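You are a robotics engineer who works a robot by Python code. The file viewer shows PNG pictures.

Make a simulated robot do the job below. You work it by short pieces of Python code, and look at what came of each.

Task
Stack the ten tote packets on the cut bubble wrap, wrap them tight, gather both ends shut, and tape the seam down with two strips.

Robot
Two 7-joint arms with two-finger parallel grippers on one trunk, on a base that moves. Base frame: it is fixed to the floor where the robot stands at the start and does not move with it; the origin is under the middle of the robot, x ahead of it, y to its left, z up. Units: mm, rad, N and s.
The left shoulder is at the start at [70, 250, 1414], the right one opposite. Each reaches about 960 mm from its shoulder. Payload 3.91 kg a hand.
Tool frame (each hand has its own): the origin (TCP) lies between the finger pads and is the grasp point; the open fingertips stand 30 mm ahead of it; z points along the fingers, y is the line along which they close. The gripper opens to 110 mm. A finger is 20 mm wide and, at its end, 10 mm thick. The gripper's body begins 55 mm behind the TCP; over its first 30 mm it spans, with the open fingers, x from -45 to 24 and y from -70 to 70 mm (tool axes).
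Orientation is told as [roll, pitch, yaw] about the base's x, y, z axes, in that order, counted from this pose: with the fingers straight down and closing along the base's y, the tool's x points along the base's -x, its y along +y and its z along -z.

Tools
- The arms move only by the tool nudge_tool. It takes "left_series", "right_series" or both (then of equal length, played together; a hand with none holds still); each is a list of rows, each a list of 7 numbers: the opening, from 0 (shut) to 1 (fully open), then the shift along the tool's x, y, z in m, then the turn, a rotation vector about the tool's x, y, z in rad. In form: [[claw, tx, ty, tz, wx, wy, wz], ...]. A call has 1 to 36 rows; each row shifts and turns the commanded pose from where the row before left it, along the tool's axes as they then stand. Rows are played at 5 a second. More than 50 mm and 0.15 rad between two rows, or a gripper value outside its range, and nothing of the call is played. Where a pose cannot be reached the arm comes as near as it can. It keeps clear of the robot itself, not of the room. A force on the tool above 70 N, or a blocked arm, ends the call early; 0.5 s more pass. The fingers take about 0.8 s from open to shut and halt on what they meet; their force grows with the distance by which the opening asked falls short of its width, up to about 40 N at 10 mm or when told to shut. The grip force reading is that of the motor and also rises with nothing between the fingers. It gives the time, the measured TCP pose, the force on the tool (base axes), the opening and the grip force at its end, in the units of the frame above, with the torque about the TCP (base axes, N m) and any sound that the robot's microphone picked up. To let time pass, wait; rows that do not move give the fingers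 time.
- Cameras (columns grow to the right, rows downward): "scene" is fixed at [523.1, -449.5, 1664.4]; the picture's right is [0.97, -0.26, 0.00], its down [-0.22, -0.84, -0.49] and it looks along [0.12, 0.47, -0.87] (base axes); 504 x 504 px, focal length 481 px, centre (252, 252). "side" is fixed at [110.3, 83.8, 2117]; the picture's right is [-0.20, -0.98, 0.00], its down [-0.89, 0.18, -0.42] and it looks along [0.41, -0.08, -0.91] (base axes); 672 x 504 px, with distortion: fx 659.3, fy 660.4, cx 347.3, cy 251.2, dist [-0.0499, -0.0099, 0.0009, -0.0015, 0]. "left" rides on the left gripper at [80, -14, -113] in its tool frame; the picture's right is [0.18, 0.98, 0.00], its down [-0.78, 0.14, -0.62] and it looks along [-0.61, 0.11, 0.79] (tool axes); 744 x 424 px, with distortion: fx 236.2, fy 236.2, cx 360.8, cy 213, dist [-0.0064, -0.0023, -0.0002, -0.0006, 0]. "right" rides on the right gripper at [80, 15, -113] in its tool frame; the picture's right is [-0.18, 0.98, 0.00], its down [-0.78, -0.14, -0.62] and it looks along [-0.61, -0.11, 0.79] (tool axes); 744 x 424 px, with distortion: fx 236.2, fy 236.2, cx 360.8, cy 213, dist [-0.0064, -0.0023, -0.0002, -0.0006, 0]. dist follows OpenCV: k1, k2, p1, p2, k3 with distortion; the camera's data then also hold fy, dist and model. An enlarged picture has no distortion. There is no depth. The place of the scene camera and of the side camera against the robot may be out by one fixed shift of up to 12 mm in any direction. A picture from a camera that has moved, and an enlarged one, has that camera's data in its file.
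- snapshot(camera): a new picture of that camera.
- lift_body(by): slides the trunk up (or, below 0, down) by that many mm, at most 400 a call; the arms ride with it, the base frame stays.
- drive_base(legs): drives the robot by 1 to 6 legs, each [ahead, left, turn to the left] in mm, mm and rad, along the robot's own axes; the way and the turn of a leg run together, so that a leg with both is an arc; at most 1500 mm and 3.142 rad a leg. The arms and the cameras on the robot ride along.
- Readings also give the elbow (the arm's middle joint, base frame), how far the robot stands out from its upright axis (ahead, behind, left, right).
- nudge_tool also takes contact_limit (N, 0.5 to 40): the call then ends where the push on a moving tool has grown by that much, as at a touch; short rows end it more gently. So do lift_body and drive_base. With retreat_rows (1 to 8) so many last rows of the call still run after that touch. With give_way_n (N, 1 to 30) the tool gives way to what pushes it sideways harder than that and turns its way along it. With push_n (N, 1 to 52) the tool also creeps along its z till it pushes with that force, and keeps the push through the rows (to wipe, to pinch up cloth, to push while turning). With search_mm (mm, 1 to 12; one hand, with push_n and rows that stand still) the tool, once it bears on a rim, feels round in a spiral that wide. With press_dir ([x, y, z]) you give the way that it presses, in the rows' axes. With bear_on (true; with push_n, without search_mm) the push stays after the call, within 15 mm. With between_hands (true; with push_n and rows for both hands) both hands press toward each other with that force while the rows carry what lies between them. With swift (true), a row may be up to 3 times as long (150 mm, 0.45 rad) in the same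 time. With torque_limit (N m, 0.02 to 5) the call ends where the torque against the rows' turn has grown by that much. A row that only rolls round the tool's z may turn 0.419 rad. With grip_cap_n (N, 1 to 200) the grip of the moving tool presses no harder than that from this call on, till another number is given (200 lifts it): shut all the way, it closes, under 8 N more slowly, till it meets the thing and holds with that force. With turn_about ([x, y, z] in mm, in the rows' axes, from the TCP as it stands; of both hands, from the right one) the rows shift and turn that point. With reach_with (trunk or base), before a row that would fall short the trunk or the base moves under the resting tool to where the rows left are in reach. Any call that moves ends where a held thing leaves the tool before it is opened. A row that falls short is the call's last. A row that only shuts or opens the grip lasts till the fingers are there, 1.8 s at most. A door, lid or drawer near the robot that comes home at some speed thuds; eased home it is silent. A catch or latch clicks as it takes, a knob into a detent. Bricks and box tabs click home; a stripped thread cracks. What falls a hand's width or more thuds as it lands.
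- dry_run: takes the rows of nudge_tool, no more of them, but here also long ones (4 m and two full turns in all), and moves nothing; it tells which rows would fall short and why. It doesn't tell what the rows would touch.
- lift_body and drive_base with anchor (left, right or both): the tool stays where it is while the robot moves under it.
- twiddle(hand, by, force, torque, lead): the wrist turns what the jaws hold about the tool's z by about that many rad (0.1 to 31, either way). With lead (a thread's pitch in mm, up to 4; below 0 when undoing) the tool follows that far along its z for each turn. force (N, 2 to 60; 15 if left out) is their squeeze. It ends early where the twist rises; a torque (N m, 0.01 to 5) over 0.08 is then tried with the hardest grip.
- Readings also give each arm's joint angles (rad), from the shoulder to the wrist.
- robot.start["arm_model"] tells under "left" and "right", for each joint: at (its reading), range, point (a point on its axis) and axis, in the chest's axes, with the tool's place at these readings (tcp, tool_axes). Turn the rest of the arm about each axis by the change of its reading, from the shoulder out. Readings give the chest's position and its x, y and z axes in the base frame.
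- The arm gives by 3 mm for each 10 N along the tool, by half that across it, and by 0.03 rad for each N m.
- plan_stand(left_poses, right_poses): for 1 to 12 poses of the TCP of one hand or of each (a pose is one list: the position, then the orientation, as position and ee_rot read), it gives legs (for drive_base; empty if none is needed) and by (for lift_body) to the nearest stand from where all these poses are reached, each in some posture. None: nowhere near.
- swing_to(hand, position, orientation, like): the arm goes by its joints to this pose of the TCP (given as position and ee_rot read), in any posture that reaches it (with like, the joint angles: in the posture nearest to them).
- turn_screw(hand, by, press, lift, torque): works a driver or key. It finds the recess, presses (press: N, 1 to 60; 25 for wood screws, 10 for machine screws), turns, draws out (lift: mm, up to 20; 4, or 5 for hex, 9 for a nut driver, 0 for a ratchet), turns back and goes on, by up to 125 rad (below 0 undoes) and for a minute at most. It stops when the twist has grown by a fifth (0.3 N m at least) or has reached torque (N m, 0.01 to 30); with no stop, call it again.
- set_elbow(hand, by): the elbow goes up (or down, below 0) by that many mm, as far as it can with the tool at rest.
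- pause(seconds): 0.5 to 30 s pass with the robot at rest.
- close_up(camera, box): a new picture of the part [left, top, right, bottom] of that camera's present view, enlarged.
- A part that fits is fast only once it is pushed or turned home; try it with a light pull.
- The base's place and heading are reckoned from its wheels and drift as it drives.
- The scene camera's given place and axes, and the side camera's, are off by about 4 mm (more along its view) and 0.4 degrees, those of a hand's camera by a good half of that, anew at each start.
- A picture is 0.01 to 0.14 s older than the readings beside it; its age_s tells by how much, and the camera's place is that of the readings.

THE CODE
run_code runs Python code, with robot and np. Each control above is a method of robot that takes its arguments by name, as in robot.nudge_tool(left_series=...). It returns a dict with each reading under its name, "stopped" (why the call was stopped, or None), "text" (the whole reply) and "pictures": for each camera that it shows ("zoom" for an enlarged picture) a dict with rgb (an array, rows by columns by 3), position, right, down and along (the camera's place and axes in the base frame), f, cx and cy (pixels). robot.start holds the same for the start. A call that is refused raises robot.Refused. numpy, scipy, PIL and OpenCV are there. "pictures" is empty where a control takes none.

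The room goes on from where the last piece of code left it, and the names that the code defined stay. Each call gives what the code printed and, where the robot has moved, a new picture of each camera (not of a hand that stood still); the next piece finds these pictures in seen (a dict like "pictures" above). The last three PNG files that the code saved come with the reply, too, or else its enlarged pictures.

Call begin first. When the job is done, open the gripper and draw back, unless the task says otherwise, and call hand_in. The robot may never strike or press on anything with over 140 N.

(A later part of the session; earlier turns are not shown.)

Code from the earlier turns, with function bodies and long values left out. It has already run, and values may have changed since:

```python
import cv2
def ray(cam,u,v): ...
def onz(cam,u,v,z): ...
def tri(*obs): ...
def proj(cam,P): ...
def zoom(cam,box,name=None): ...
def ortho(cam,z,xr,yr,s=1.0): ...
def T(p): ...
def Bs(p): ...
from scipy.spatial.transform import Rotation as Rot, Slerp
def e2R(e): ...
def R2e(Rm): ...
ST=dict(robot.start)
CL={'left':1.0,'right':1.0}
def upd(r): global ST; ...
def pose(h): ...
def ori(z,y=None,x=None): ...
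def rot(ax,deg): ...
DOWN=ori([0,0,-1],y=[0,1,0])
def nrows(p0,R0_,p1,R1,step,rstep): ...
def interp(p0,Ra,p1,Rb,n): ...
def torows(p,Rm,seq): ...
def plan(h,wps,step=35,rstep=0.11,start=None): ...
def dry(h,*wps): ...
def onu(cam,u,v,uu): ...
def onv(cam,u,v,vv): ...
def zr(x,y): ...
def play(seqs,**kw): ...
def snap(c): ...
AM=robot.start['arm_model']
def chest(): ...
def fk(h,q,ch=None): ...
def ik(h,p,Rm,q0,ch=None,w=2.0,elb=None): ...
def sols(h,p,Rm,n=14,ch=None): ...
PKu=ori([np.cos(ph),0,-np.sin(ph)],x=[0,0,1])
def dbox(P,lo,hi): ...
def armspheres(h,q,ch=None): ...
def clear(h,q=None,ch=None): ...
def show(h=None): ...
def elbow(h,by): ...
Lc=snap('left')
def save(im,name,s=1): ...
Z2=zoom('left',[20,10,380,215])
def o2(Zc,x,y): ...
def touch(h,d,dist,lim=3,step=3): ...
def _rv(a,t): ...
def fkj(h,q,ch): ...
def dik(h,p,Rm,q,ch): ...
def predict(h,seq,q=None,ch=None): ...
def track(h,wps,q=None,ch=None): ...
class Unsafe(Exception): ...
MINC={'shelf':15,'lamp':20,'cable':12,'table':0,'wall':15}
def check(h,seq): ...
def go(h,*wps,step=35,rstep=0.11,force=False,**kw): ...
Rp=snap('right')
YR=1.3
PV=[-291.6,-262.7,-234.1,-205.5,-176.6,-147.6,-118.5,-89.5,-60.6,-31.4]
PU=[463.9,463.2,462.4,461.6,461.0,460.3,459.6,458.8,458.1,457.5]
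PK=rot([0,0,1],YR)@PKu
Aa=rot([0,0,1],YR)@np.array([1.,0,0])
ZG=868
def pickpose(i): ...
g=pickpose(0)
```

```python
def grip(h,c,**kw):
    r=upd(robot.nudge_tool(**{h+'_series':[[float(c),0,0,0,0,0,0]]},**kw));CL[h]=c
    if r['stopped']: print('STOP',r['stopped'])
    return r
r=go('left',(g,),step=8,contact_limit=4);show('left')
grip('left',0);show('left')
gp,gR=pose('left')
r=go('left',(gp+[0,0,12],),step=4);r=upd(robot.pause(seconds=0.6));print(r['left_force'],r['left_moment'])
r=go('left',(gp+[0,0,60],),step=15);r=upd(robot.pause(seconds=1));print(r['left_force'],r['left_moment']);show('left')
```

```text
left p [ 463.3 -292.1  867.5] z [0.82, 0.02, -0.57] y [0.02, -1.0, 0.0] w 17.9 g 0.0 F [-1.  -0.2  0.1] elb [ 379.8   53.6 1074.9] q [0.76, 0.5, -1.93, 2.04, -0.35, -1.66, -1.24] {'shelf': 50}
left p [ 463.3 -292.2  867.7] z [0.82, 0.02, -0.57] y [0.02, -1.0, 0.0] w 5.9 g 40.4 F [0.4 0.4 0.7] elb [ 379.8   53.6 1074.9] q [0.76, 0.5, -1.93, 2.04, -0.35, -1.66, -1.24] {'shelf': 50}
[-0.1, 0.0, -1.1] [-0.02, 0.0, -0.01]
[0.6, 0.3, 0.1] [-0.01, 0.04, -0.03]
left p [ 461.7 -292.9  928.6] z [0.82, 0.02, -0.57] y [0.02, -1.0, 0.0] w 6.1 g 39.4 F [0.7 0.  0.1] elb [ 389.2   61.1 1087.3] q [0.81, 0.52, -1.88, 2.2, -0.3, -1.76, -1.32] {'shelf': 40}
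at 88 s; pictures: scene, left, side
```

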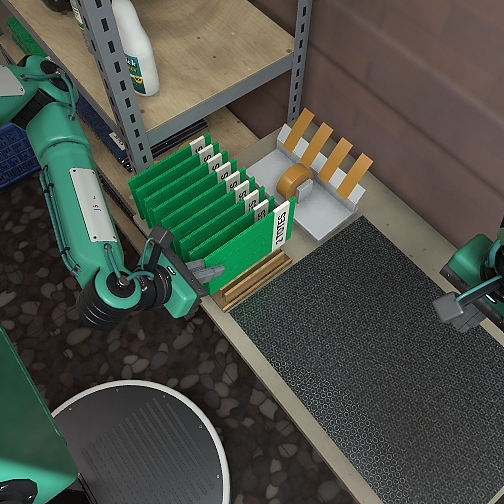

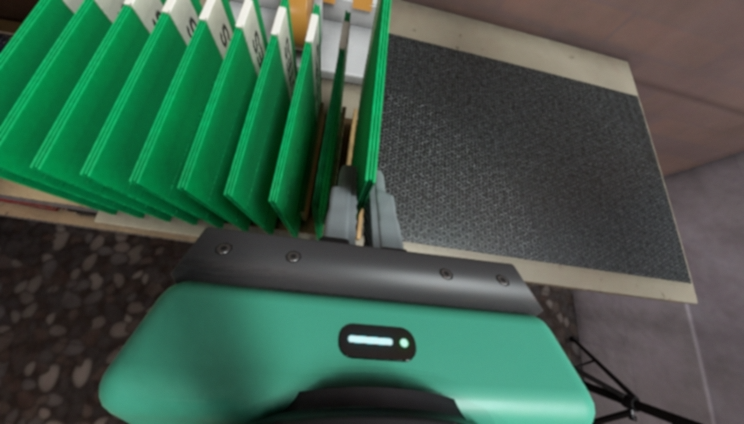

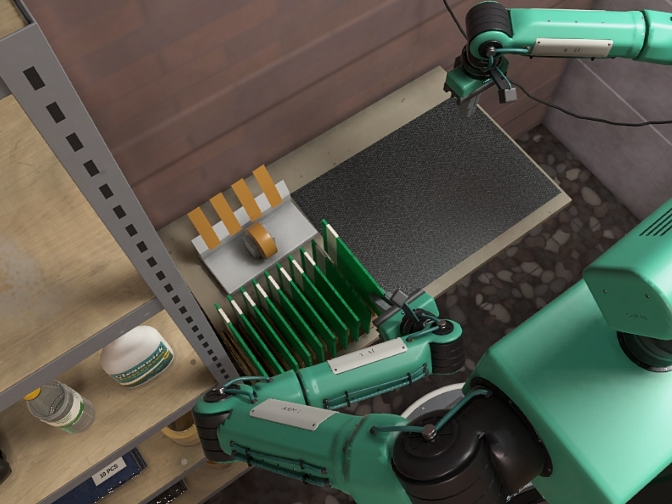

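```python
CMD={h:pose(h) for h in ('left','right')}
def sync(h=None):
    for k in ([h] if h else ['left','right']): CMD[k]=pose(k)
def plan(h,wps,step=35,rstep=0.11,start=None):
    p,Rm=start if start is not None else CMD[h];c=CL[h];seq=[]
    for w in wps:
        q=np.array(w[0],float) if w[0] is not None else p
        Q=w[1] if len(w)>1 and w[1] is not None else Rm
        c1=w[2] if len(w)>2 and w[2] is not None else c
        n=nrows(p,Rm,q,Q,step,rstep)
        if len(w)>3: n=max(n,w[3])
        for i,(a,b) in enumerate(interp(p,Rm,q,Q,n)): seq.append((a,b,c+(c1-c)*(i+1)/n))
        p,Rm,c=q,Q,c1
    return seq
def play(seqs,**kw):
    n=max(len(s) for s in seqs.values());rows={};seqs=dict(seqs)
    for h,s in seqs.items():
        seqs[h]=s+[s[-1]]*(n-len(s)); rows[h]=torows(*CMD[h],seqs[h])
    for i in range(0,n,36):
        r=upd(robot.nudge_tool(**{h+'_series':rw[i:i+36] for h,rw in rows.items()},**kw))
        for h in rows: CL[h]=rows[h][i:i+36][-1][0]
        extra=[l for l in r['text'].split('\n') if not any(l.startswith(k) for k in ('t:','left_','right_','trunk','robot x','stands','chest','at ','stops so','left joints allow','right joints allow'))]
        if extra: print('MSG',extra)
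        if r['stopped']: break
    for h in rows:
        p,Rm=pose(h);tp,tR,_=seqs[h][-1]
        if r['stopped'] or 'push_n' in kw or 'give_way_n' in kw: CMD[h]=(p,Rm)
        elif np.linalg.norm(ST[h+'_force'])>2.5: CMD[h]=(tp,tR)
        else:
            if np.linalg.norm(p-tp)>5: print('OFF by',p-tp)
            CMD[h]=(tp+0.3*(p-tp),tR@Rot.from_rotvec(0.3*Rot.from_matrix(tR.T@Rm).as_rotvec()).as_matrix())
    return r
PL_,PW_,PT_=190.,135.,6.0
SC_=np.array([663.,-542.]);SY=0.8;ZS=763.5
def grasp_tf(i):
    Rp0=rot([0,0,1],YR);gp,gR=pose('left')
    c=np.array([PU[i],gp[1],835.5])+Aa*95
    return Rp0.T@(gp-c),Rp0.T@gR
c0=np.array([PU[0],gp[1],835.5])+Aa*95
TF=(rot([0,0,1],YR).T@(gp-c0),rot([0,0,1],YR).T@gR);print(TF[0])
def placepose(TF,al,z0,du=0,dv=0,dy=0):
    Rz=rot([0,0,1],SY+dy);Rp=Rz@rot([0,1,0],al)@rot([1,0,0],-90)
    e=np.array([SC_[0]+du,SC_[1]+dv,z0])+Rz@np.array([95.,0,0])
    c=e-Rp@np.array([95,PT_/2,0])
    return c+Rp@TF[0],Rp@TF[1]
P1=placepose(TF,24,ZS+35);print(P1[0])
w=[([470,-370,935],),([500,-450,920],rot([1,0,0],-50)@gR),P1]
track('left',w)
go('left',*w);show('left')
go('left',placepose(TF,24,ZS+8),step=12);show('left')
zoom('scene',[230,230,470,470],'a.png');zoom('right',[240,0,560,180],'b.png')
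```

```text
[-95.6   0.   32.2]
[ 584.7 -510.9  878.7]
   [ 470. -370.  935.] err 0.0 [0.8, 0.31, -1.82, 2.07, -0.23, -1.82, -1.37] elb [ 409.9  -16.4 1066.1] wr [ 314.1 -373.7 1043.5] {'shelf': 23}
   [ 500. -450.  920.] err 0.0 [0.65, 0.35, -1.69, 1.92, -0.56, -1.19, -0.68] elb [ 366.3   -1.3 1033.8] wr [ 344.3 -368.9  992.8] {'shelf': 27}
   [ 584.7 -510.9  878.7] err 0.0 [0.53, 0.22, -1.4, 1.56, -0.61, -0.69, 0.0] elb [336.5 -53.  999.1] wr [ 441.  -404.   942.2] {'shelf': 67, 'table': 67}
left p [ 585.4 -509.9  879.6] z [0.76, -0.56, -0.33] y [0.4, 0.01, 0.92] w 6.1 g 39.5 F [ 0.3 -0.3 -1.1] elb [ 334.9  -50.6 1000.3] q [0.52, 0.22, -1.39, 1.57, -0.62, -0.69, -0.0] {'shelf': 106, 'table': 68}
left p [ 585.3 -511.7  851.5] z [0.76, -0.56, -0.33] y [0.41, 0.01, 0.91] w 6.1 g 39.8 F [ 0.7  0.3 -0.5] elb [325.5 -58.5 992. ] q [0.5, 0.2, -1.4, 1.49, -0.69, -0.65, 0.07] {'shelf': 115, 'table': 40}
at 94 s; pictures: scene, left, side, a.png, b.png
```

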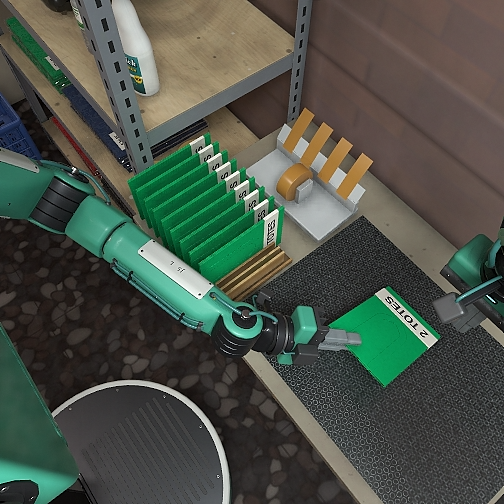

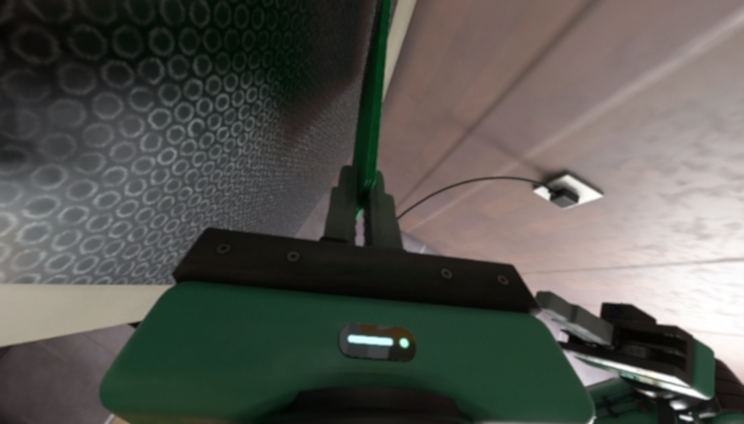

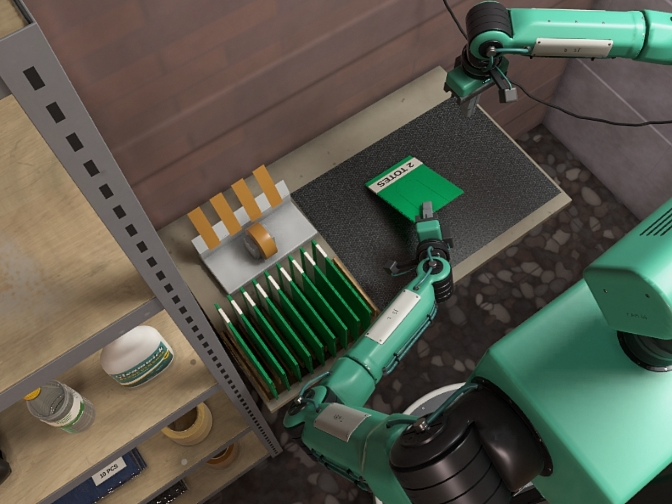

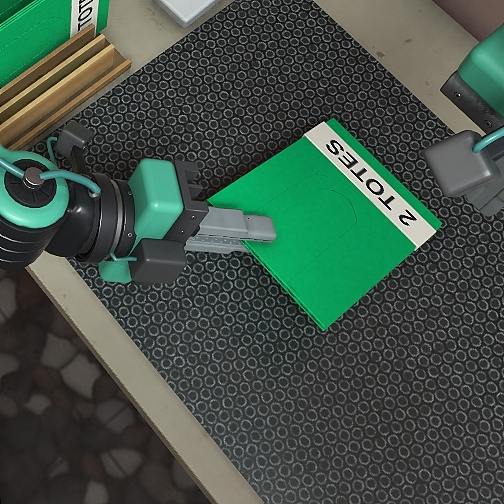

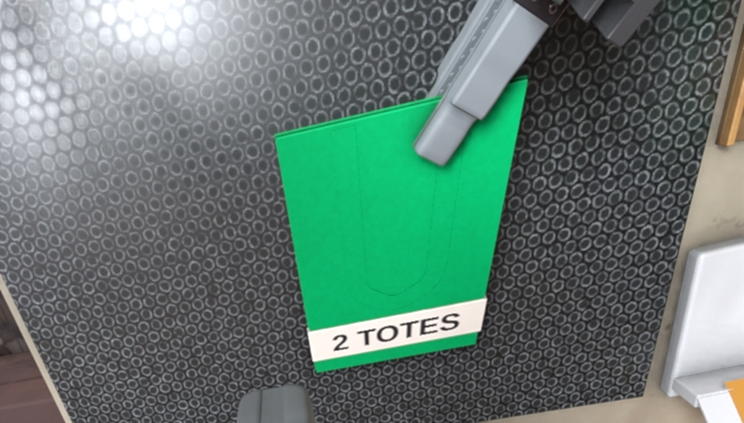

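```python
def packet_outline(z,name=None):
    Zc=zoom('right',[290,10,530,190])
    im=Zc['rgb'].astype(int);r_,g_,b_=im[...,0],im[...,1],im[...,2]
    m=((g_>r_+35)&(g_>b_+10))|((r_>190)&(g_>185)&(b_>175))
    m=cv2.morphologyEx(m.astype(np.uint8),cv2.MORPH_OPEN,np.ones((7,7),np.uint8))
    m=cv2.morphologyEx(m,cv2.MORPH_CLOSE,np.ones((15,15),np.uint8))
    cs,_=cv2.findContours(m,cv2.RETR_EXTERNAL,cv2.CHAIN_APPROX_NONE)
    c0=proj(Zc,Bs([*SC_,z]))[0]
    c=max(cs,key=lambda c:cv2.pointPolygonTest(c,(float(c0[0]),float(c0[1])),True))[::3,0]
    P=np.array([T(onz(Zc,x,y,z))[:2] for x,y in c],np.float32)
    (cu,cv_),(a,b),an=cv2.minAreaRect(P)
    if a<b: a,b,an=b,a,an+90
    an=(an+90)%180-90
    print('outline c %.1f %.1f size %.1f %.1f yaw %.1f'%(cu,cv_,a,b,an))
    if name: save(Zc,name)
    return cu,cv_,a,b,an
pp,pR=placepose(TF,24,ZS+1)
go('left',(pp,pR),step=4);show('left')
go('left',(pp,pR,0.92,8));show('left')
zoom('right',[240,0,560,180],'a.png');save(snap('left'),'b.png')
go('left',(pp+[-42,0,0],),step=22);show('left')
go('left',(pp+[-70,30,30],))
packet_outline(ZS+6,'c.png')
```

```text
left p [ 585.9 -511.2  844.8] z [0.76, -0.56, -0.33] y [0.41, 0.01, 0.91] w 6.1 g 40.6 F [ 0.1  0.1 -0.2] elb [322.5 -58.2 989.7] q [0.49, 0.2, -1.39, 1.48, -0.71, -0.64, 0.08] {'shelf': 118, 'table': 35}
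left p [ 585.8 -510.9  845.8] z [0.76, -0.56, -0.34] y [0.41, 0.01, 0.91] w 101.5 g 0.3 F [-0.5 -0.8 -1.2] elb [323.1 -59.5 990.6] q [0.49, 0.2, -1.4, 1.48, -0.7, -0.64, 0.07] {'shelf': 117, 'table': 36}
left p [ 541.8 -510.6  846.7] z [0.76, -0.56, -0.34] y [0.41, 0.01, 0.91] w 101.5 g 0.1 F [ 0.7 -0.1  0.2] elb [301.6 -51.9 980.4] q [0.42, 0.22, -1.41, 1.56, -0.74, -0.7, 0.05] {'table': 37}
outline c 647.5 -540.5 size 200.7 138.0 yaw 1.8
at 100 s; pictures: scene, left, side, a.png, b.png, c.png
```

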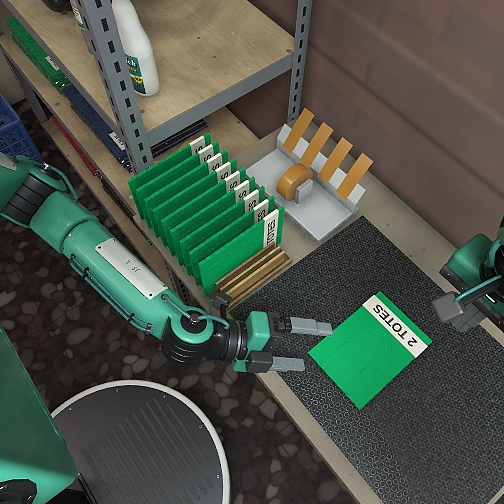

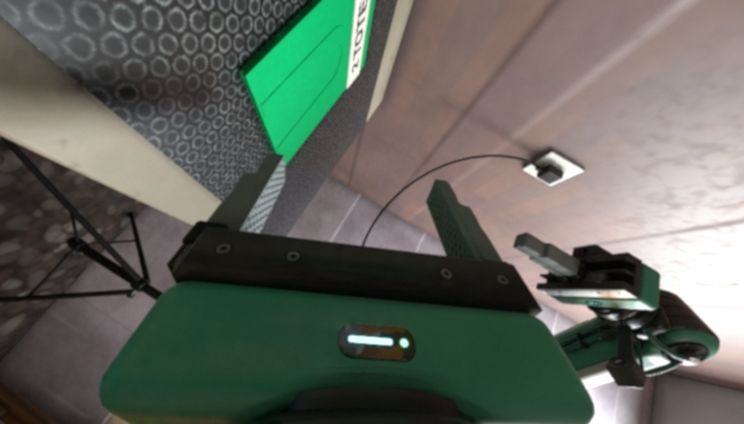

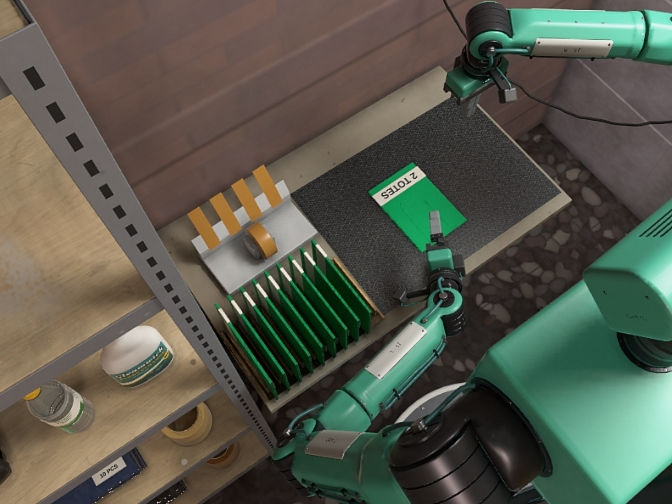

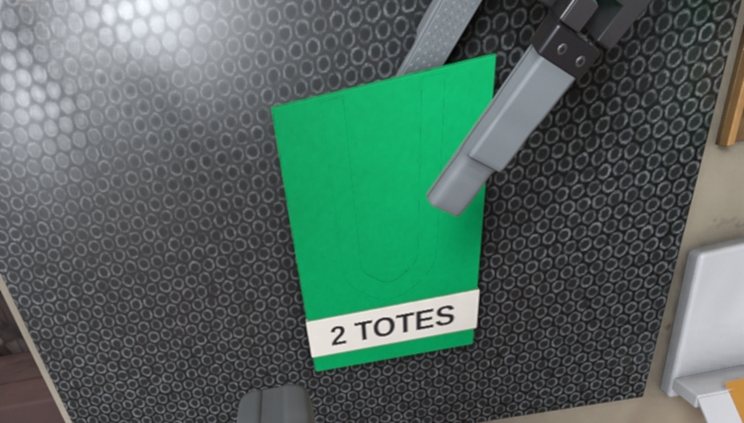

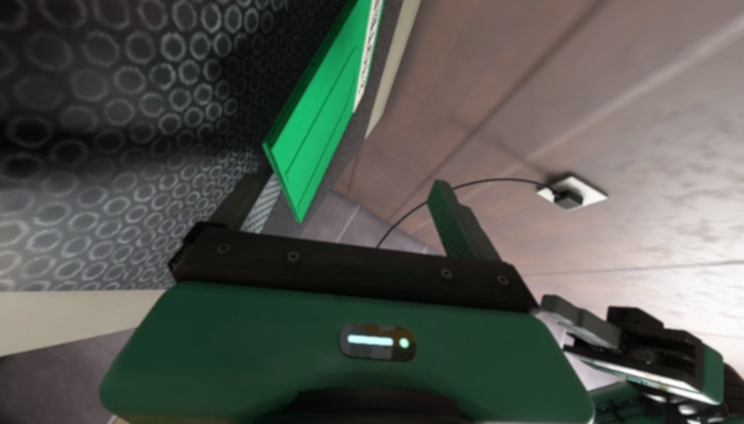

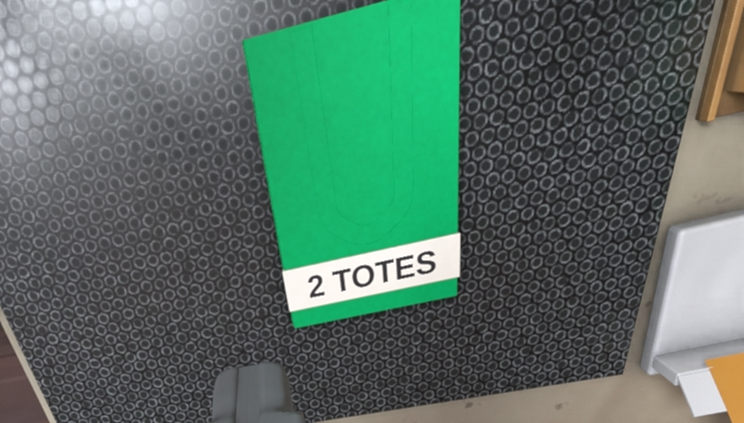

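```python
go('left',([440,-370,900],rot([1,0,0],-40)@PK,0.3),([415,-262,880],PK,0.16));show('left')
PARK=([590,-600,1080],DOWN)
go('right',PARK)
def packet_outline(z,name=None):
    Zc=zoom('right',[265,15,515,190])
    im=Zc['rgb'].astype(int);r_,g_,b_=im[...,0],im[...,1],im[...,2]
    m=((g_>r_+35)&(g_>b_+10))|((r_>190)&(g_>185)&(b_>175))
    m=cv2.morphologyEx(m.astype(np.uint8),cv2.MORPH_OPEN,np.ones((7,7),np.uint8))
    m=cv2.morphologyEx(m,cv2.MORPH_CLOSE,np.ones((15,15),np.uint8))
    cs,_=cv2.findContours(m,cv2.RETR_EXTERNAL,cv2.CHAIN_APPROX_NONE)
    c0=proj(Zc,Bs([*SC_,z]))[0]
    c=max(cs,key=lambda c:cv2.pointPolygonTest(c,(float(c0[0]),float(c0[1])),True))[::3,0]
    P=np.array([T(onz(Zc,x,y,z))[:2] for x,y in c],np.float32)
    (cu,cv_),(a,b),an=cv2.minAreaRect(P)
    if a<b: a,b,an=b,a,an+90
    an=(an+90)%180-90
    print('outline c %.1f %.1f size %.1f %.1f yaw %.1f'%(cu,cv_,a,b,an))
    if name: save(Zc,name)
    return cu,cv_,a,b,an
o=packet_outline(ZS+6,'a.png')
ne=o[0]-o[2]/2
Rq=rot([0,0,1],SY)@DOWN
go('right',([ne-22,o[1]-2,830],Rq),([ne-22,o[1]-2,795.5],),step=25);show('right')
go('right',([663-o[2]/2-9,o[1]-2,795.5],),step=5);show('right')
go('right',([ne-15,o[1]-2,800],),([ne-15,o[1]-2,850],),PARK)
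o=packet_outline(ZS+6,'b.png')
```

```text
left p [ 413.8 -263.8  880.5] z [0.82, 0.01, -0.57] y [0.02, -1.0, 0.0] w 17.5 g 0.1 F [1.1 0.5 0. ] elb [ 322.2   95.2 1059. ] q [0.6, 0.61, -1.86, 2.17, -0.51, -1.68, -1.34] {'shelf': 111}
outline c 649.3 -541.4 size 197.8 137.3 yaw 1.7
right p [ 528.3 -543.   793.1] z [0.0, -0.0, -1.0] y [-0.01, 1.0, -0.0] w 0.3 g 31.1 F [-0.2 -0.1  4.3] elb [ 390.  -850.  1138.8] q [0.93, 0.67, -1.7, 1.72, -2.2, 1.17, -1.94] {'lamp': 110, 'cable': 73, 'table': 83}
right p [ 555.8 -543.2  793.6] z [0.0, -0.0, -1.0] y [-0.01, 1.0, -0.0] w 0.3 g 30.9 F [-1.7  1.5  2.7] elb [ 402.2 -841.1 1144.1] q [0.95, 0.64, -1.68, 1.64, -2.15, 1.16, -2.0] {'cable': 82, 'table': 84}
outline c 678.2 -541.1 size 205.1 137.3 yaw 2.1
at 112 s; pictures: scene, right, left, side, a.png, b.png
```

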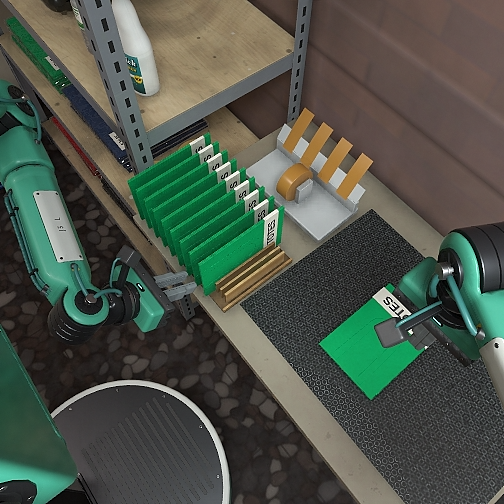

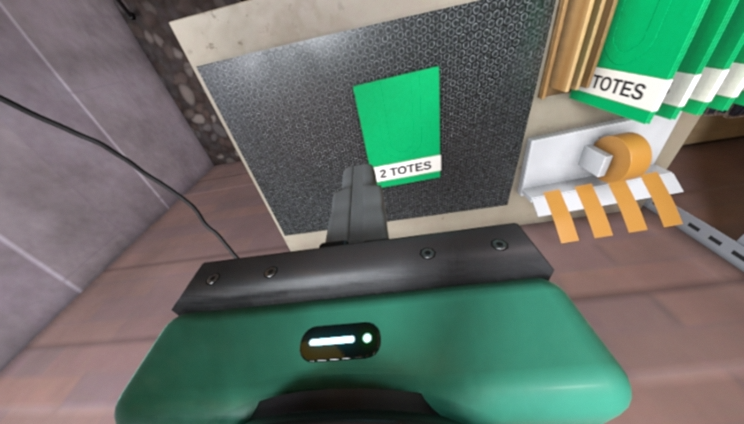

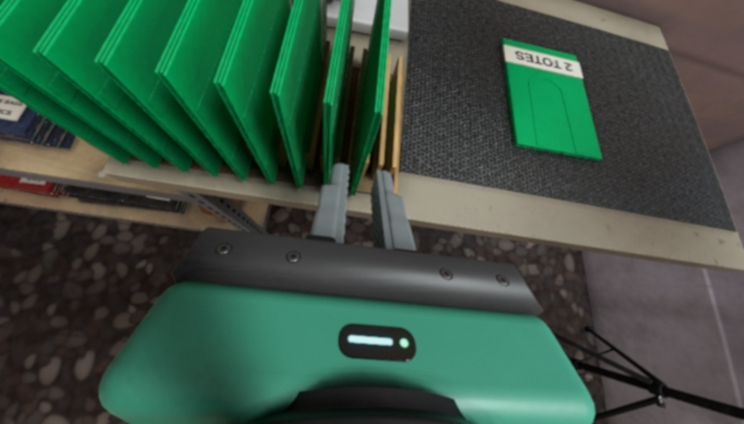

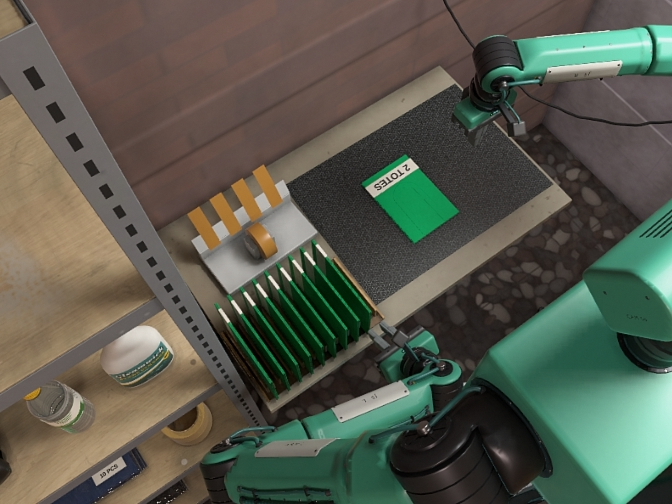

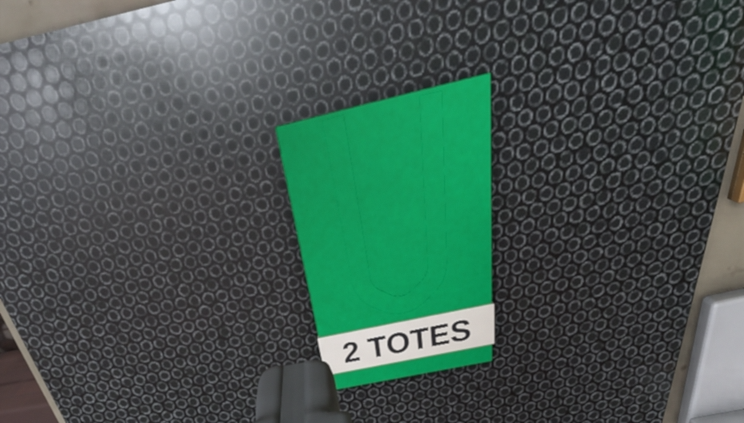

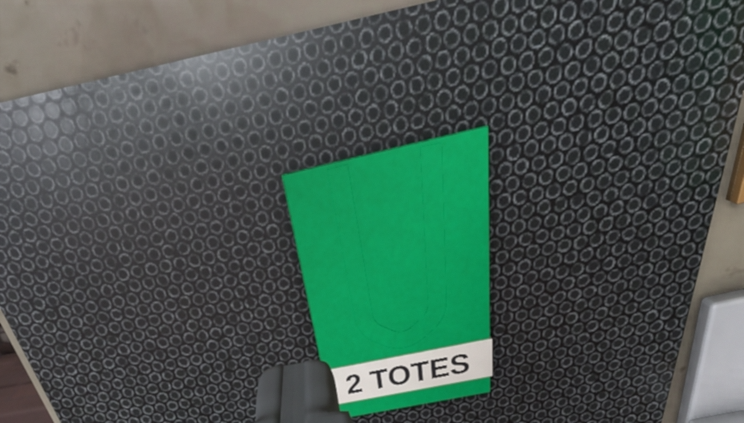

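```python
def settle(h,p,Rm=None,tol=0.8,n=2):
    for i in range(n):
        e=np.array(p,float)-pose(h)[0]
        if np.linalg.norm(e)<tol: break
        go(h,(CMD[h][0]+e*0.8,Rm),force=True)
ph2=np.radians(65);PS=ori([np.cos(ph2),0,-np.sin(ph2)],x=[0,0,1])
w=[([420,-370,900],PK,0.0),([515,-385,850],PS),([515,-385,805],)]
track('left',w)
go('left',*w)
touch('left',[0,0,-1],20,5,2);show('left')
zl=pose('left')[0]
go('left',(zl+[0,0,-1.5],),force=True);show('left')
ne=579.5
go('right',([ne-20,-543,830],Rq),([ne-20,-543,801],),step=25);settle('right',[ne-20,-543,796.3]);show('right')
```

```text
[ 420. -370.  900.] err 0.0 [0.6, 0.32, -1.78, 2.05, -0.43, -1.81, -1.43] elb [ 347.6  -12.4 1016.6] wr [ 264.4 -373.5 1009.1] {'shelf': 84}
   [ 515. -385.  850.] err 0.0 [0.69, 0.31, -1.49, 1.8, 0.28, -1.52, -1.67] elb [ 382.   -18.6 1040.2] wr [ 434.8 -384.9 1022.3] {'shelf': 51}
   [ 515. -385.  805.] err 0.0 [0.65, 0.29, -1.52, 1.7, 0.23, -1.42, -1.66] elb [ 371.   -23.7 1029.7] wr [ 434.8 -384.9  977.2] {'shelf': 57, 'table': 82}
MSG ["stopped in row 9 (left hand): the force on the tool changed by as much as was asked; the commanded pose now lies on the row's line, as far along as the tool got"]
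left p [ 515.8 -385.   793.2] z [0.43, -0.0, -0.9] y [-0.0, -1.0, 0.0] w 0.1 g 30.9 F [-0.9  0.4  1.2] elb [ 367.9  -23.5 1029.2] q [0.64, 0.29, -1.53, 1.68, 0.22, -1.4, -1.65] {'shelf': 65, 'table': 73}
left p [ 515.9 -384.7  795.2] z [0.43, -0.0, -0.9] y [-0.0, -1.0, 0.0] w 0.1 g 31.1 F [-0.4  0.5  6.5] elb [ 369.2  -23.5 1028. ] q [0.64, 0.29, -1.53, 1.68, 0.21, -1.4, -1.65] {'shelf': 66, 'table': 72}
right p [ 559.6 -542.2  797.7] z [0.0, 0.0, -1.0] y [-0.01, 1.0, 0.0] w 0.3 g 30.9 F [-0.2  0.6  0.1] elb [ 401.6 -839.5 1143.6] q [0.95, 0.64, -1.66, 1.64, -2.14, 1.17, -2.01] {'cable': 81, 'table': 88}
at 121 s; pictures: scene, right, left, side
```

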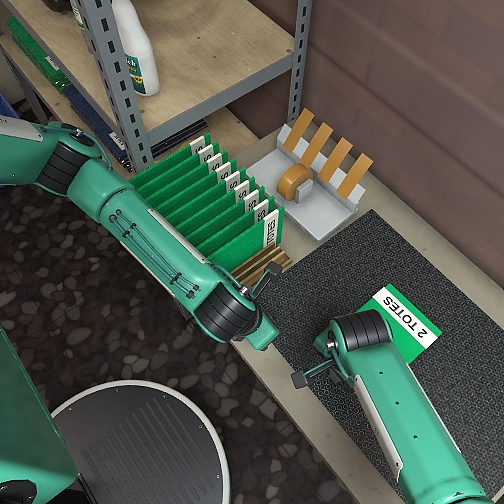

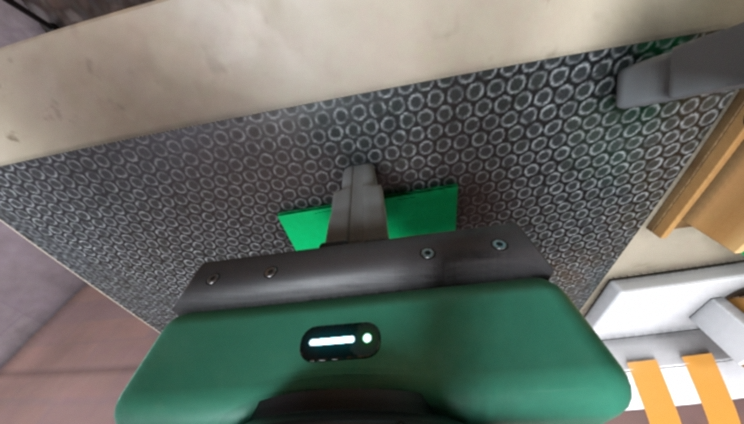

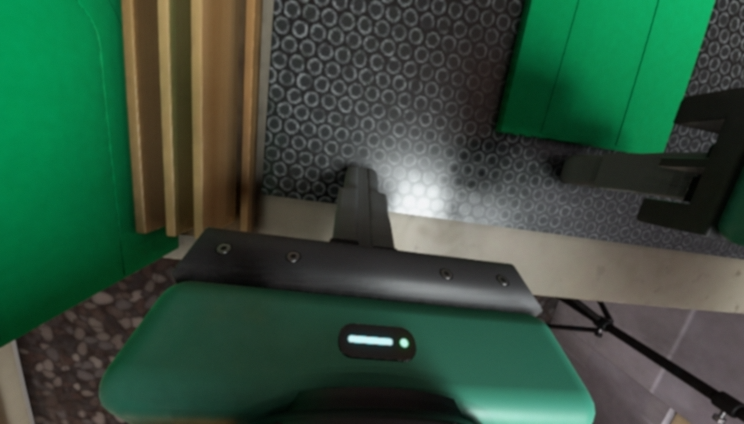

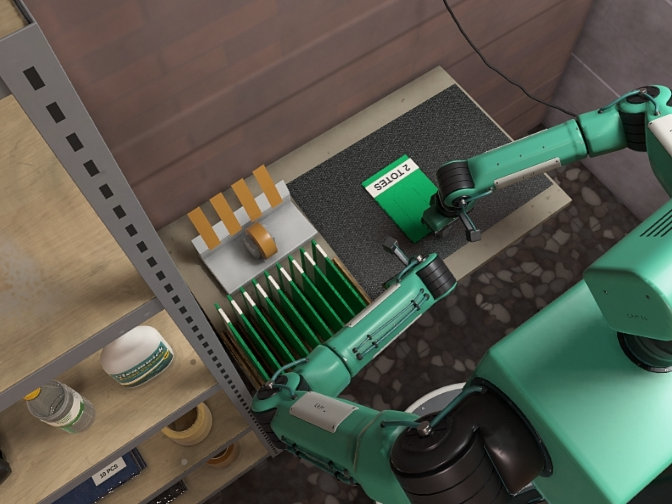

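```python
go('right',(CMD['right'][0]+[0,0,-1],),force=True)
go('right',(CMD['right'][0]+[23.5,0,0],),step=4);show('right')
go('right',(CMD['right'][0]+[-15,0,3],),([560,-543,850],),PARK)
go('left',(CMD['left'][0]+[0,0,40],))
o=packet_outline(ZS+6,'a.png')
Rp=snap('right');save(Rp,'b.png',2)
```

```text
right p [ 584.4 -542.7  797.1] z [-0.0, 0.0, -1.0] y [-0.01, 1.0, 0.0] w 0.3 g 30.9 F [-0.1  0.1 -0.9] elb [ 409.9 -832.4 1144.7] q [0.96, 0.61, -1.65, 1.57, -2.11, 1.16, -2.06] {'cable': 90, 'table': 86}
outline c 697.1 -538.9 size 206.6 138.0 yaw 1.6
at 127 s; pictures: scene, right, left, side, a.png, b.png
```

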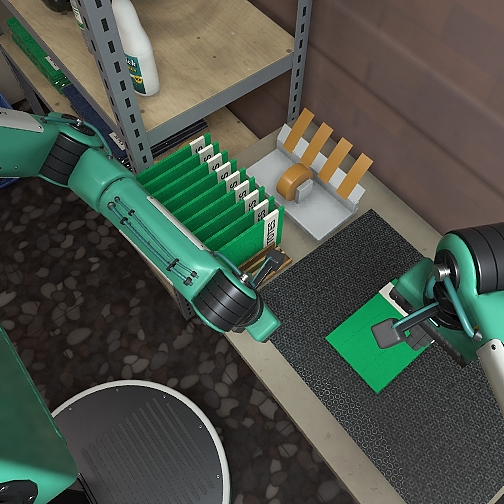

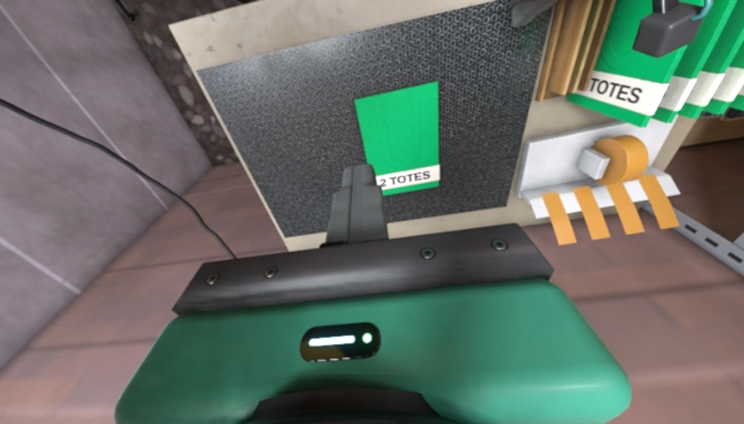

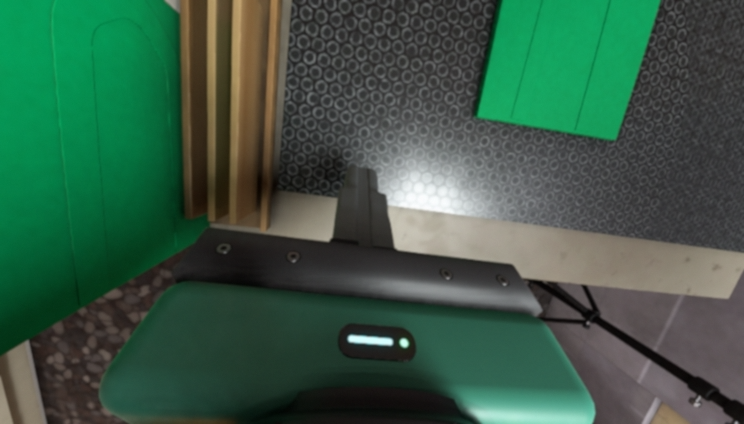

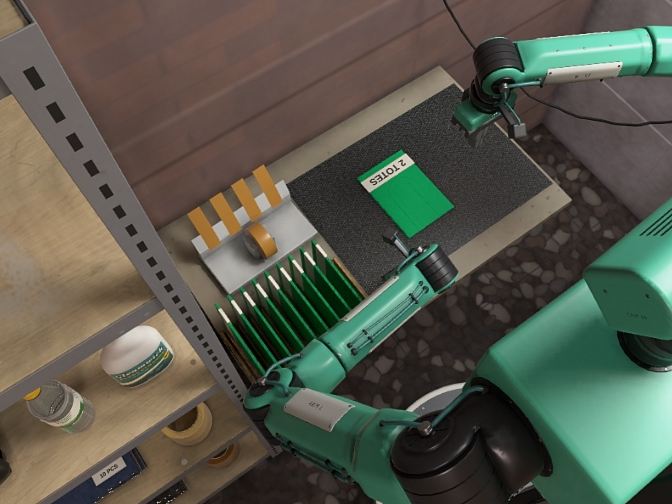

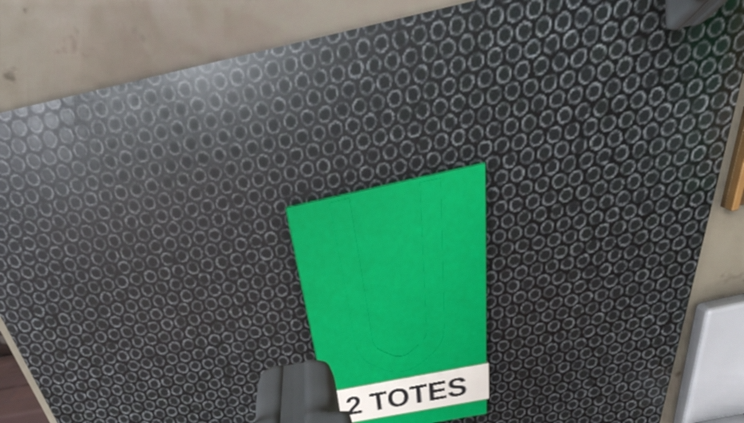

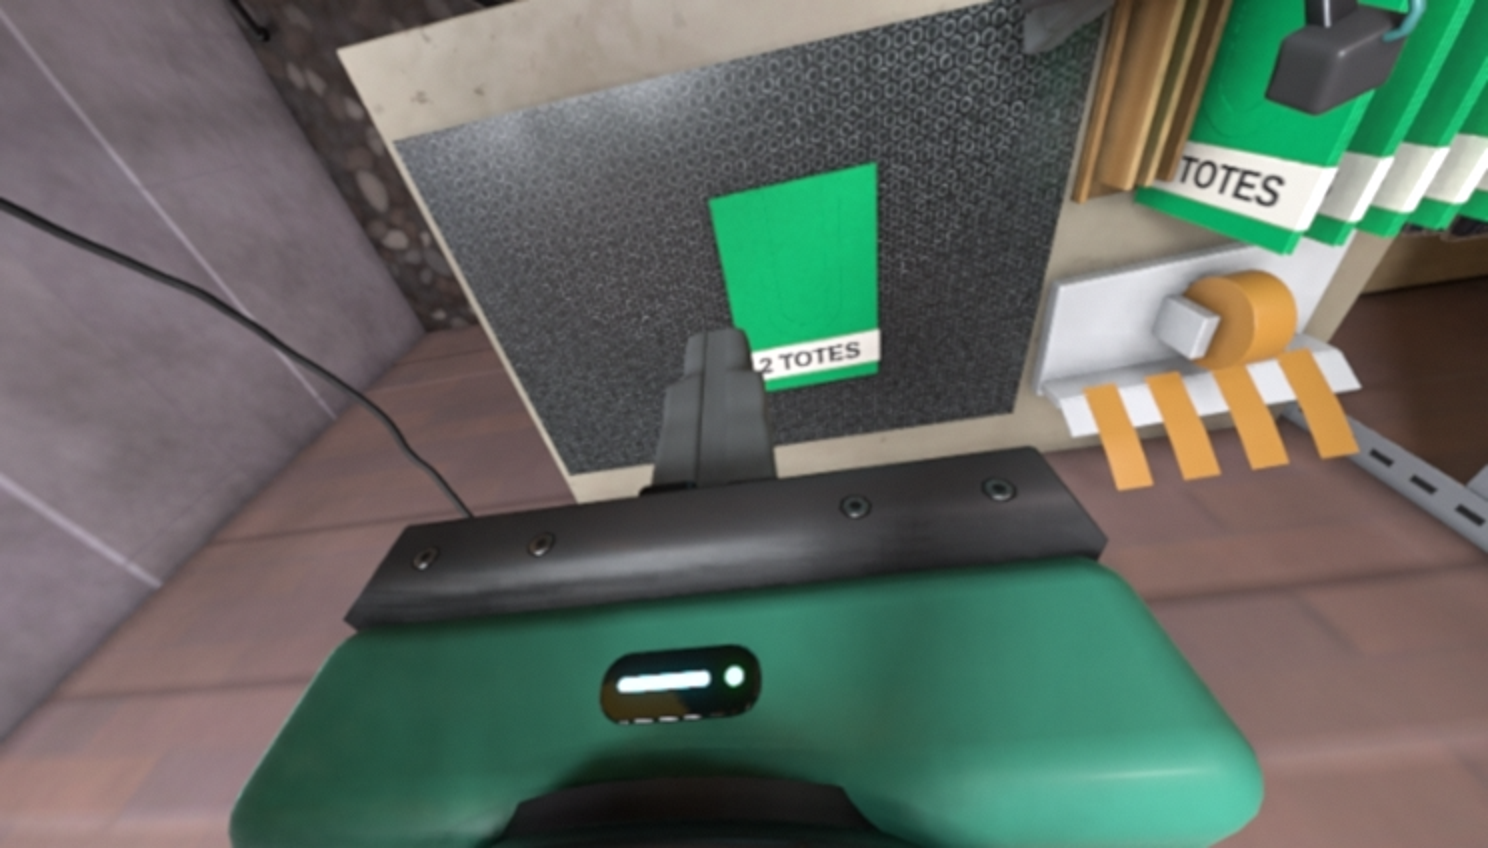

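```python
for n,px,z in [('NR',(393,141),762),('FR',(570,476),762),('FL',(1014,412),762),('near',(1010,2),762),('pNR',(709,200),769.5),('pNL',(877,162),769.5),('pFL',(877,374),769.5)]: print(n,T(onz(*o2(Rp,*px),z)))
go('left',([500,-375,870],PS),([420,-330,900],PK,0.16),([415,-262,880],))
go('right',([565,-562,830],Rq),([565,-562,803],),step=25)
touch('right',[0,0,-1],16,3,2)
go('right',(CMD['right'][0]+[0,0,-1.0],),force=True);show('right')
go('right',(CMD['right'][0]+[-42,0,0],),step=6);show('right')
PARK=([560,-625,1080],DOWN)
go('right',(CMD['right'][0]+[0,0,30],),PARK)
Rp=snap('right');save(Rp,'b.png',2)
o=packet_outline(ZS+6,'a.png')
```

```text
NR [ 511.7 -845.7  762. ]
FR [ 881.2 -843.4  762. ]
FL [ 876.8 -311.9  762. ]
near [ 510.4 -383.3  762. ]
pNR [ 596.5 -609.8  769.5]
pNL [ 592.4 -473.5  769.5]
pFL [ 792.5 -469.1  769.5]
MSG ["stopped in row 8 (right hand): the force on the tool changed by as much as was asked; the commanded pose now lies on the row's line, as far along as the tool got"]
right p [ 567.4 -562.1  793.8] z [0.0, -0.0, -1.0] y [-0.02, 1.0, -0.0] w 0.3 g 30.8 F [0.3 0.1 3. ] elb [ 397.1 -849.6 1148.3] q [0.95, 0.66, -1.67, 1.62, -2.13, 1.14, -2.06] {'lamp': 114, 'cable': 78, 'table': 84}
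right p [ 523.3 -563.3  794.1] z [0.0, -0.0, -1.0] y [-0.02, 1.0, -0.0] w 0.3 g 31.4 F [1.4 0.4 3.9] elb [ 379.9 -866.6 1146.4] q [0.92, 0.72, -1.69, 1.74, -2.2, 1.15, -1.97] {'lamp': 92, 'cable': 63, 'table': 84}
outline c 654.1 -540.2 size 206.0 139.7 yaw 1.8
at 139 s; pictures: scene, right, left, side, b.png, a.png
```

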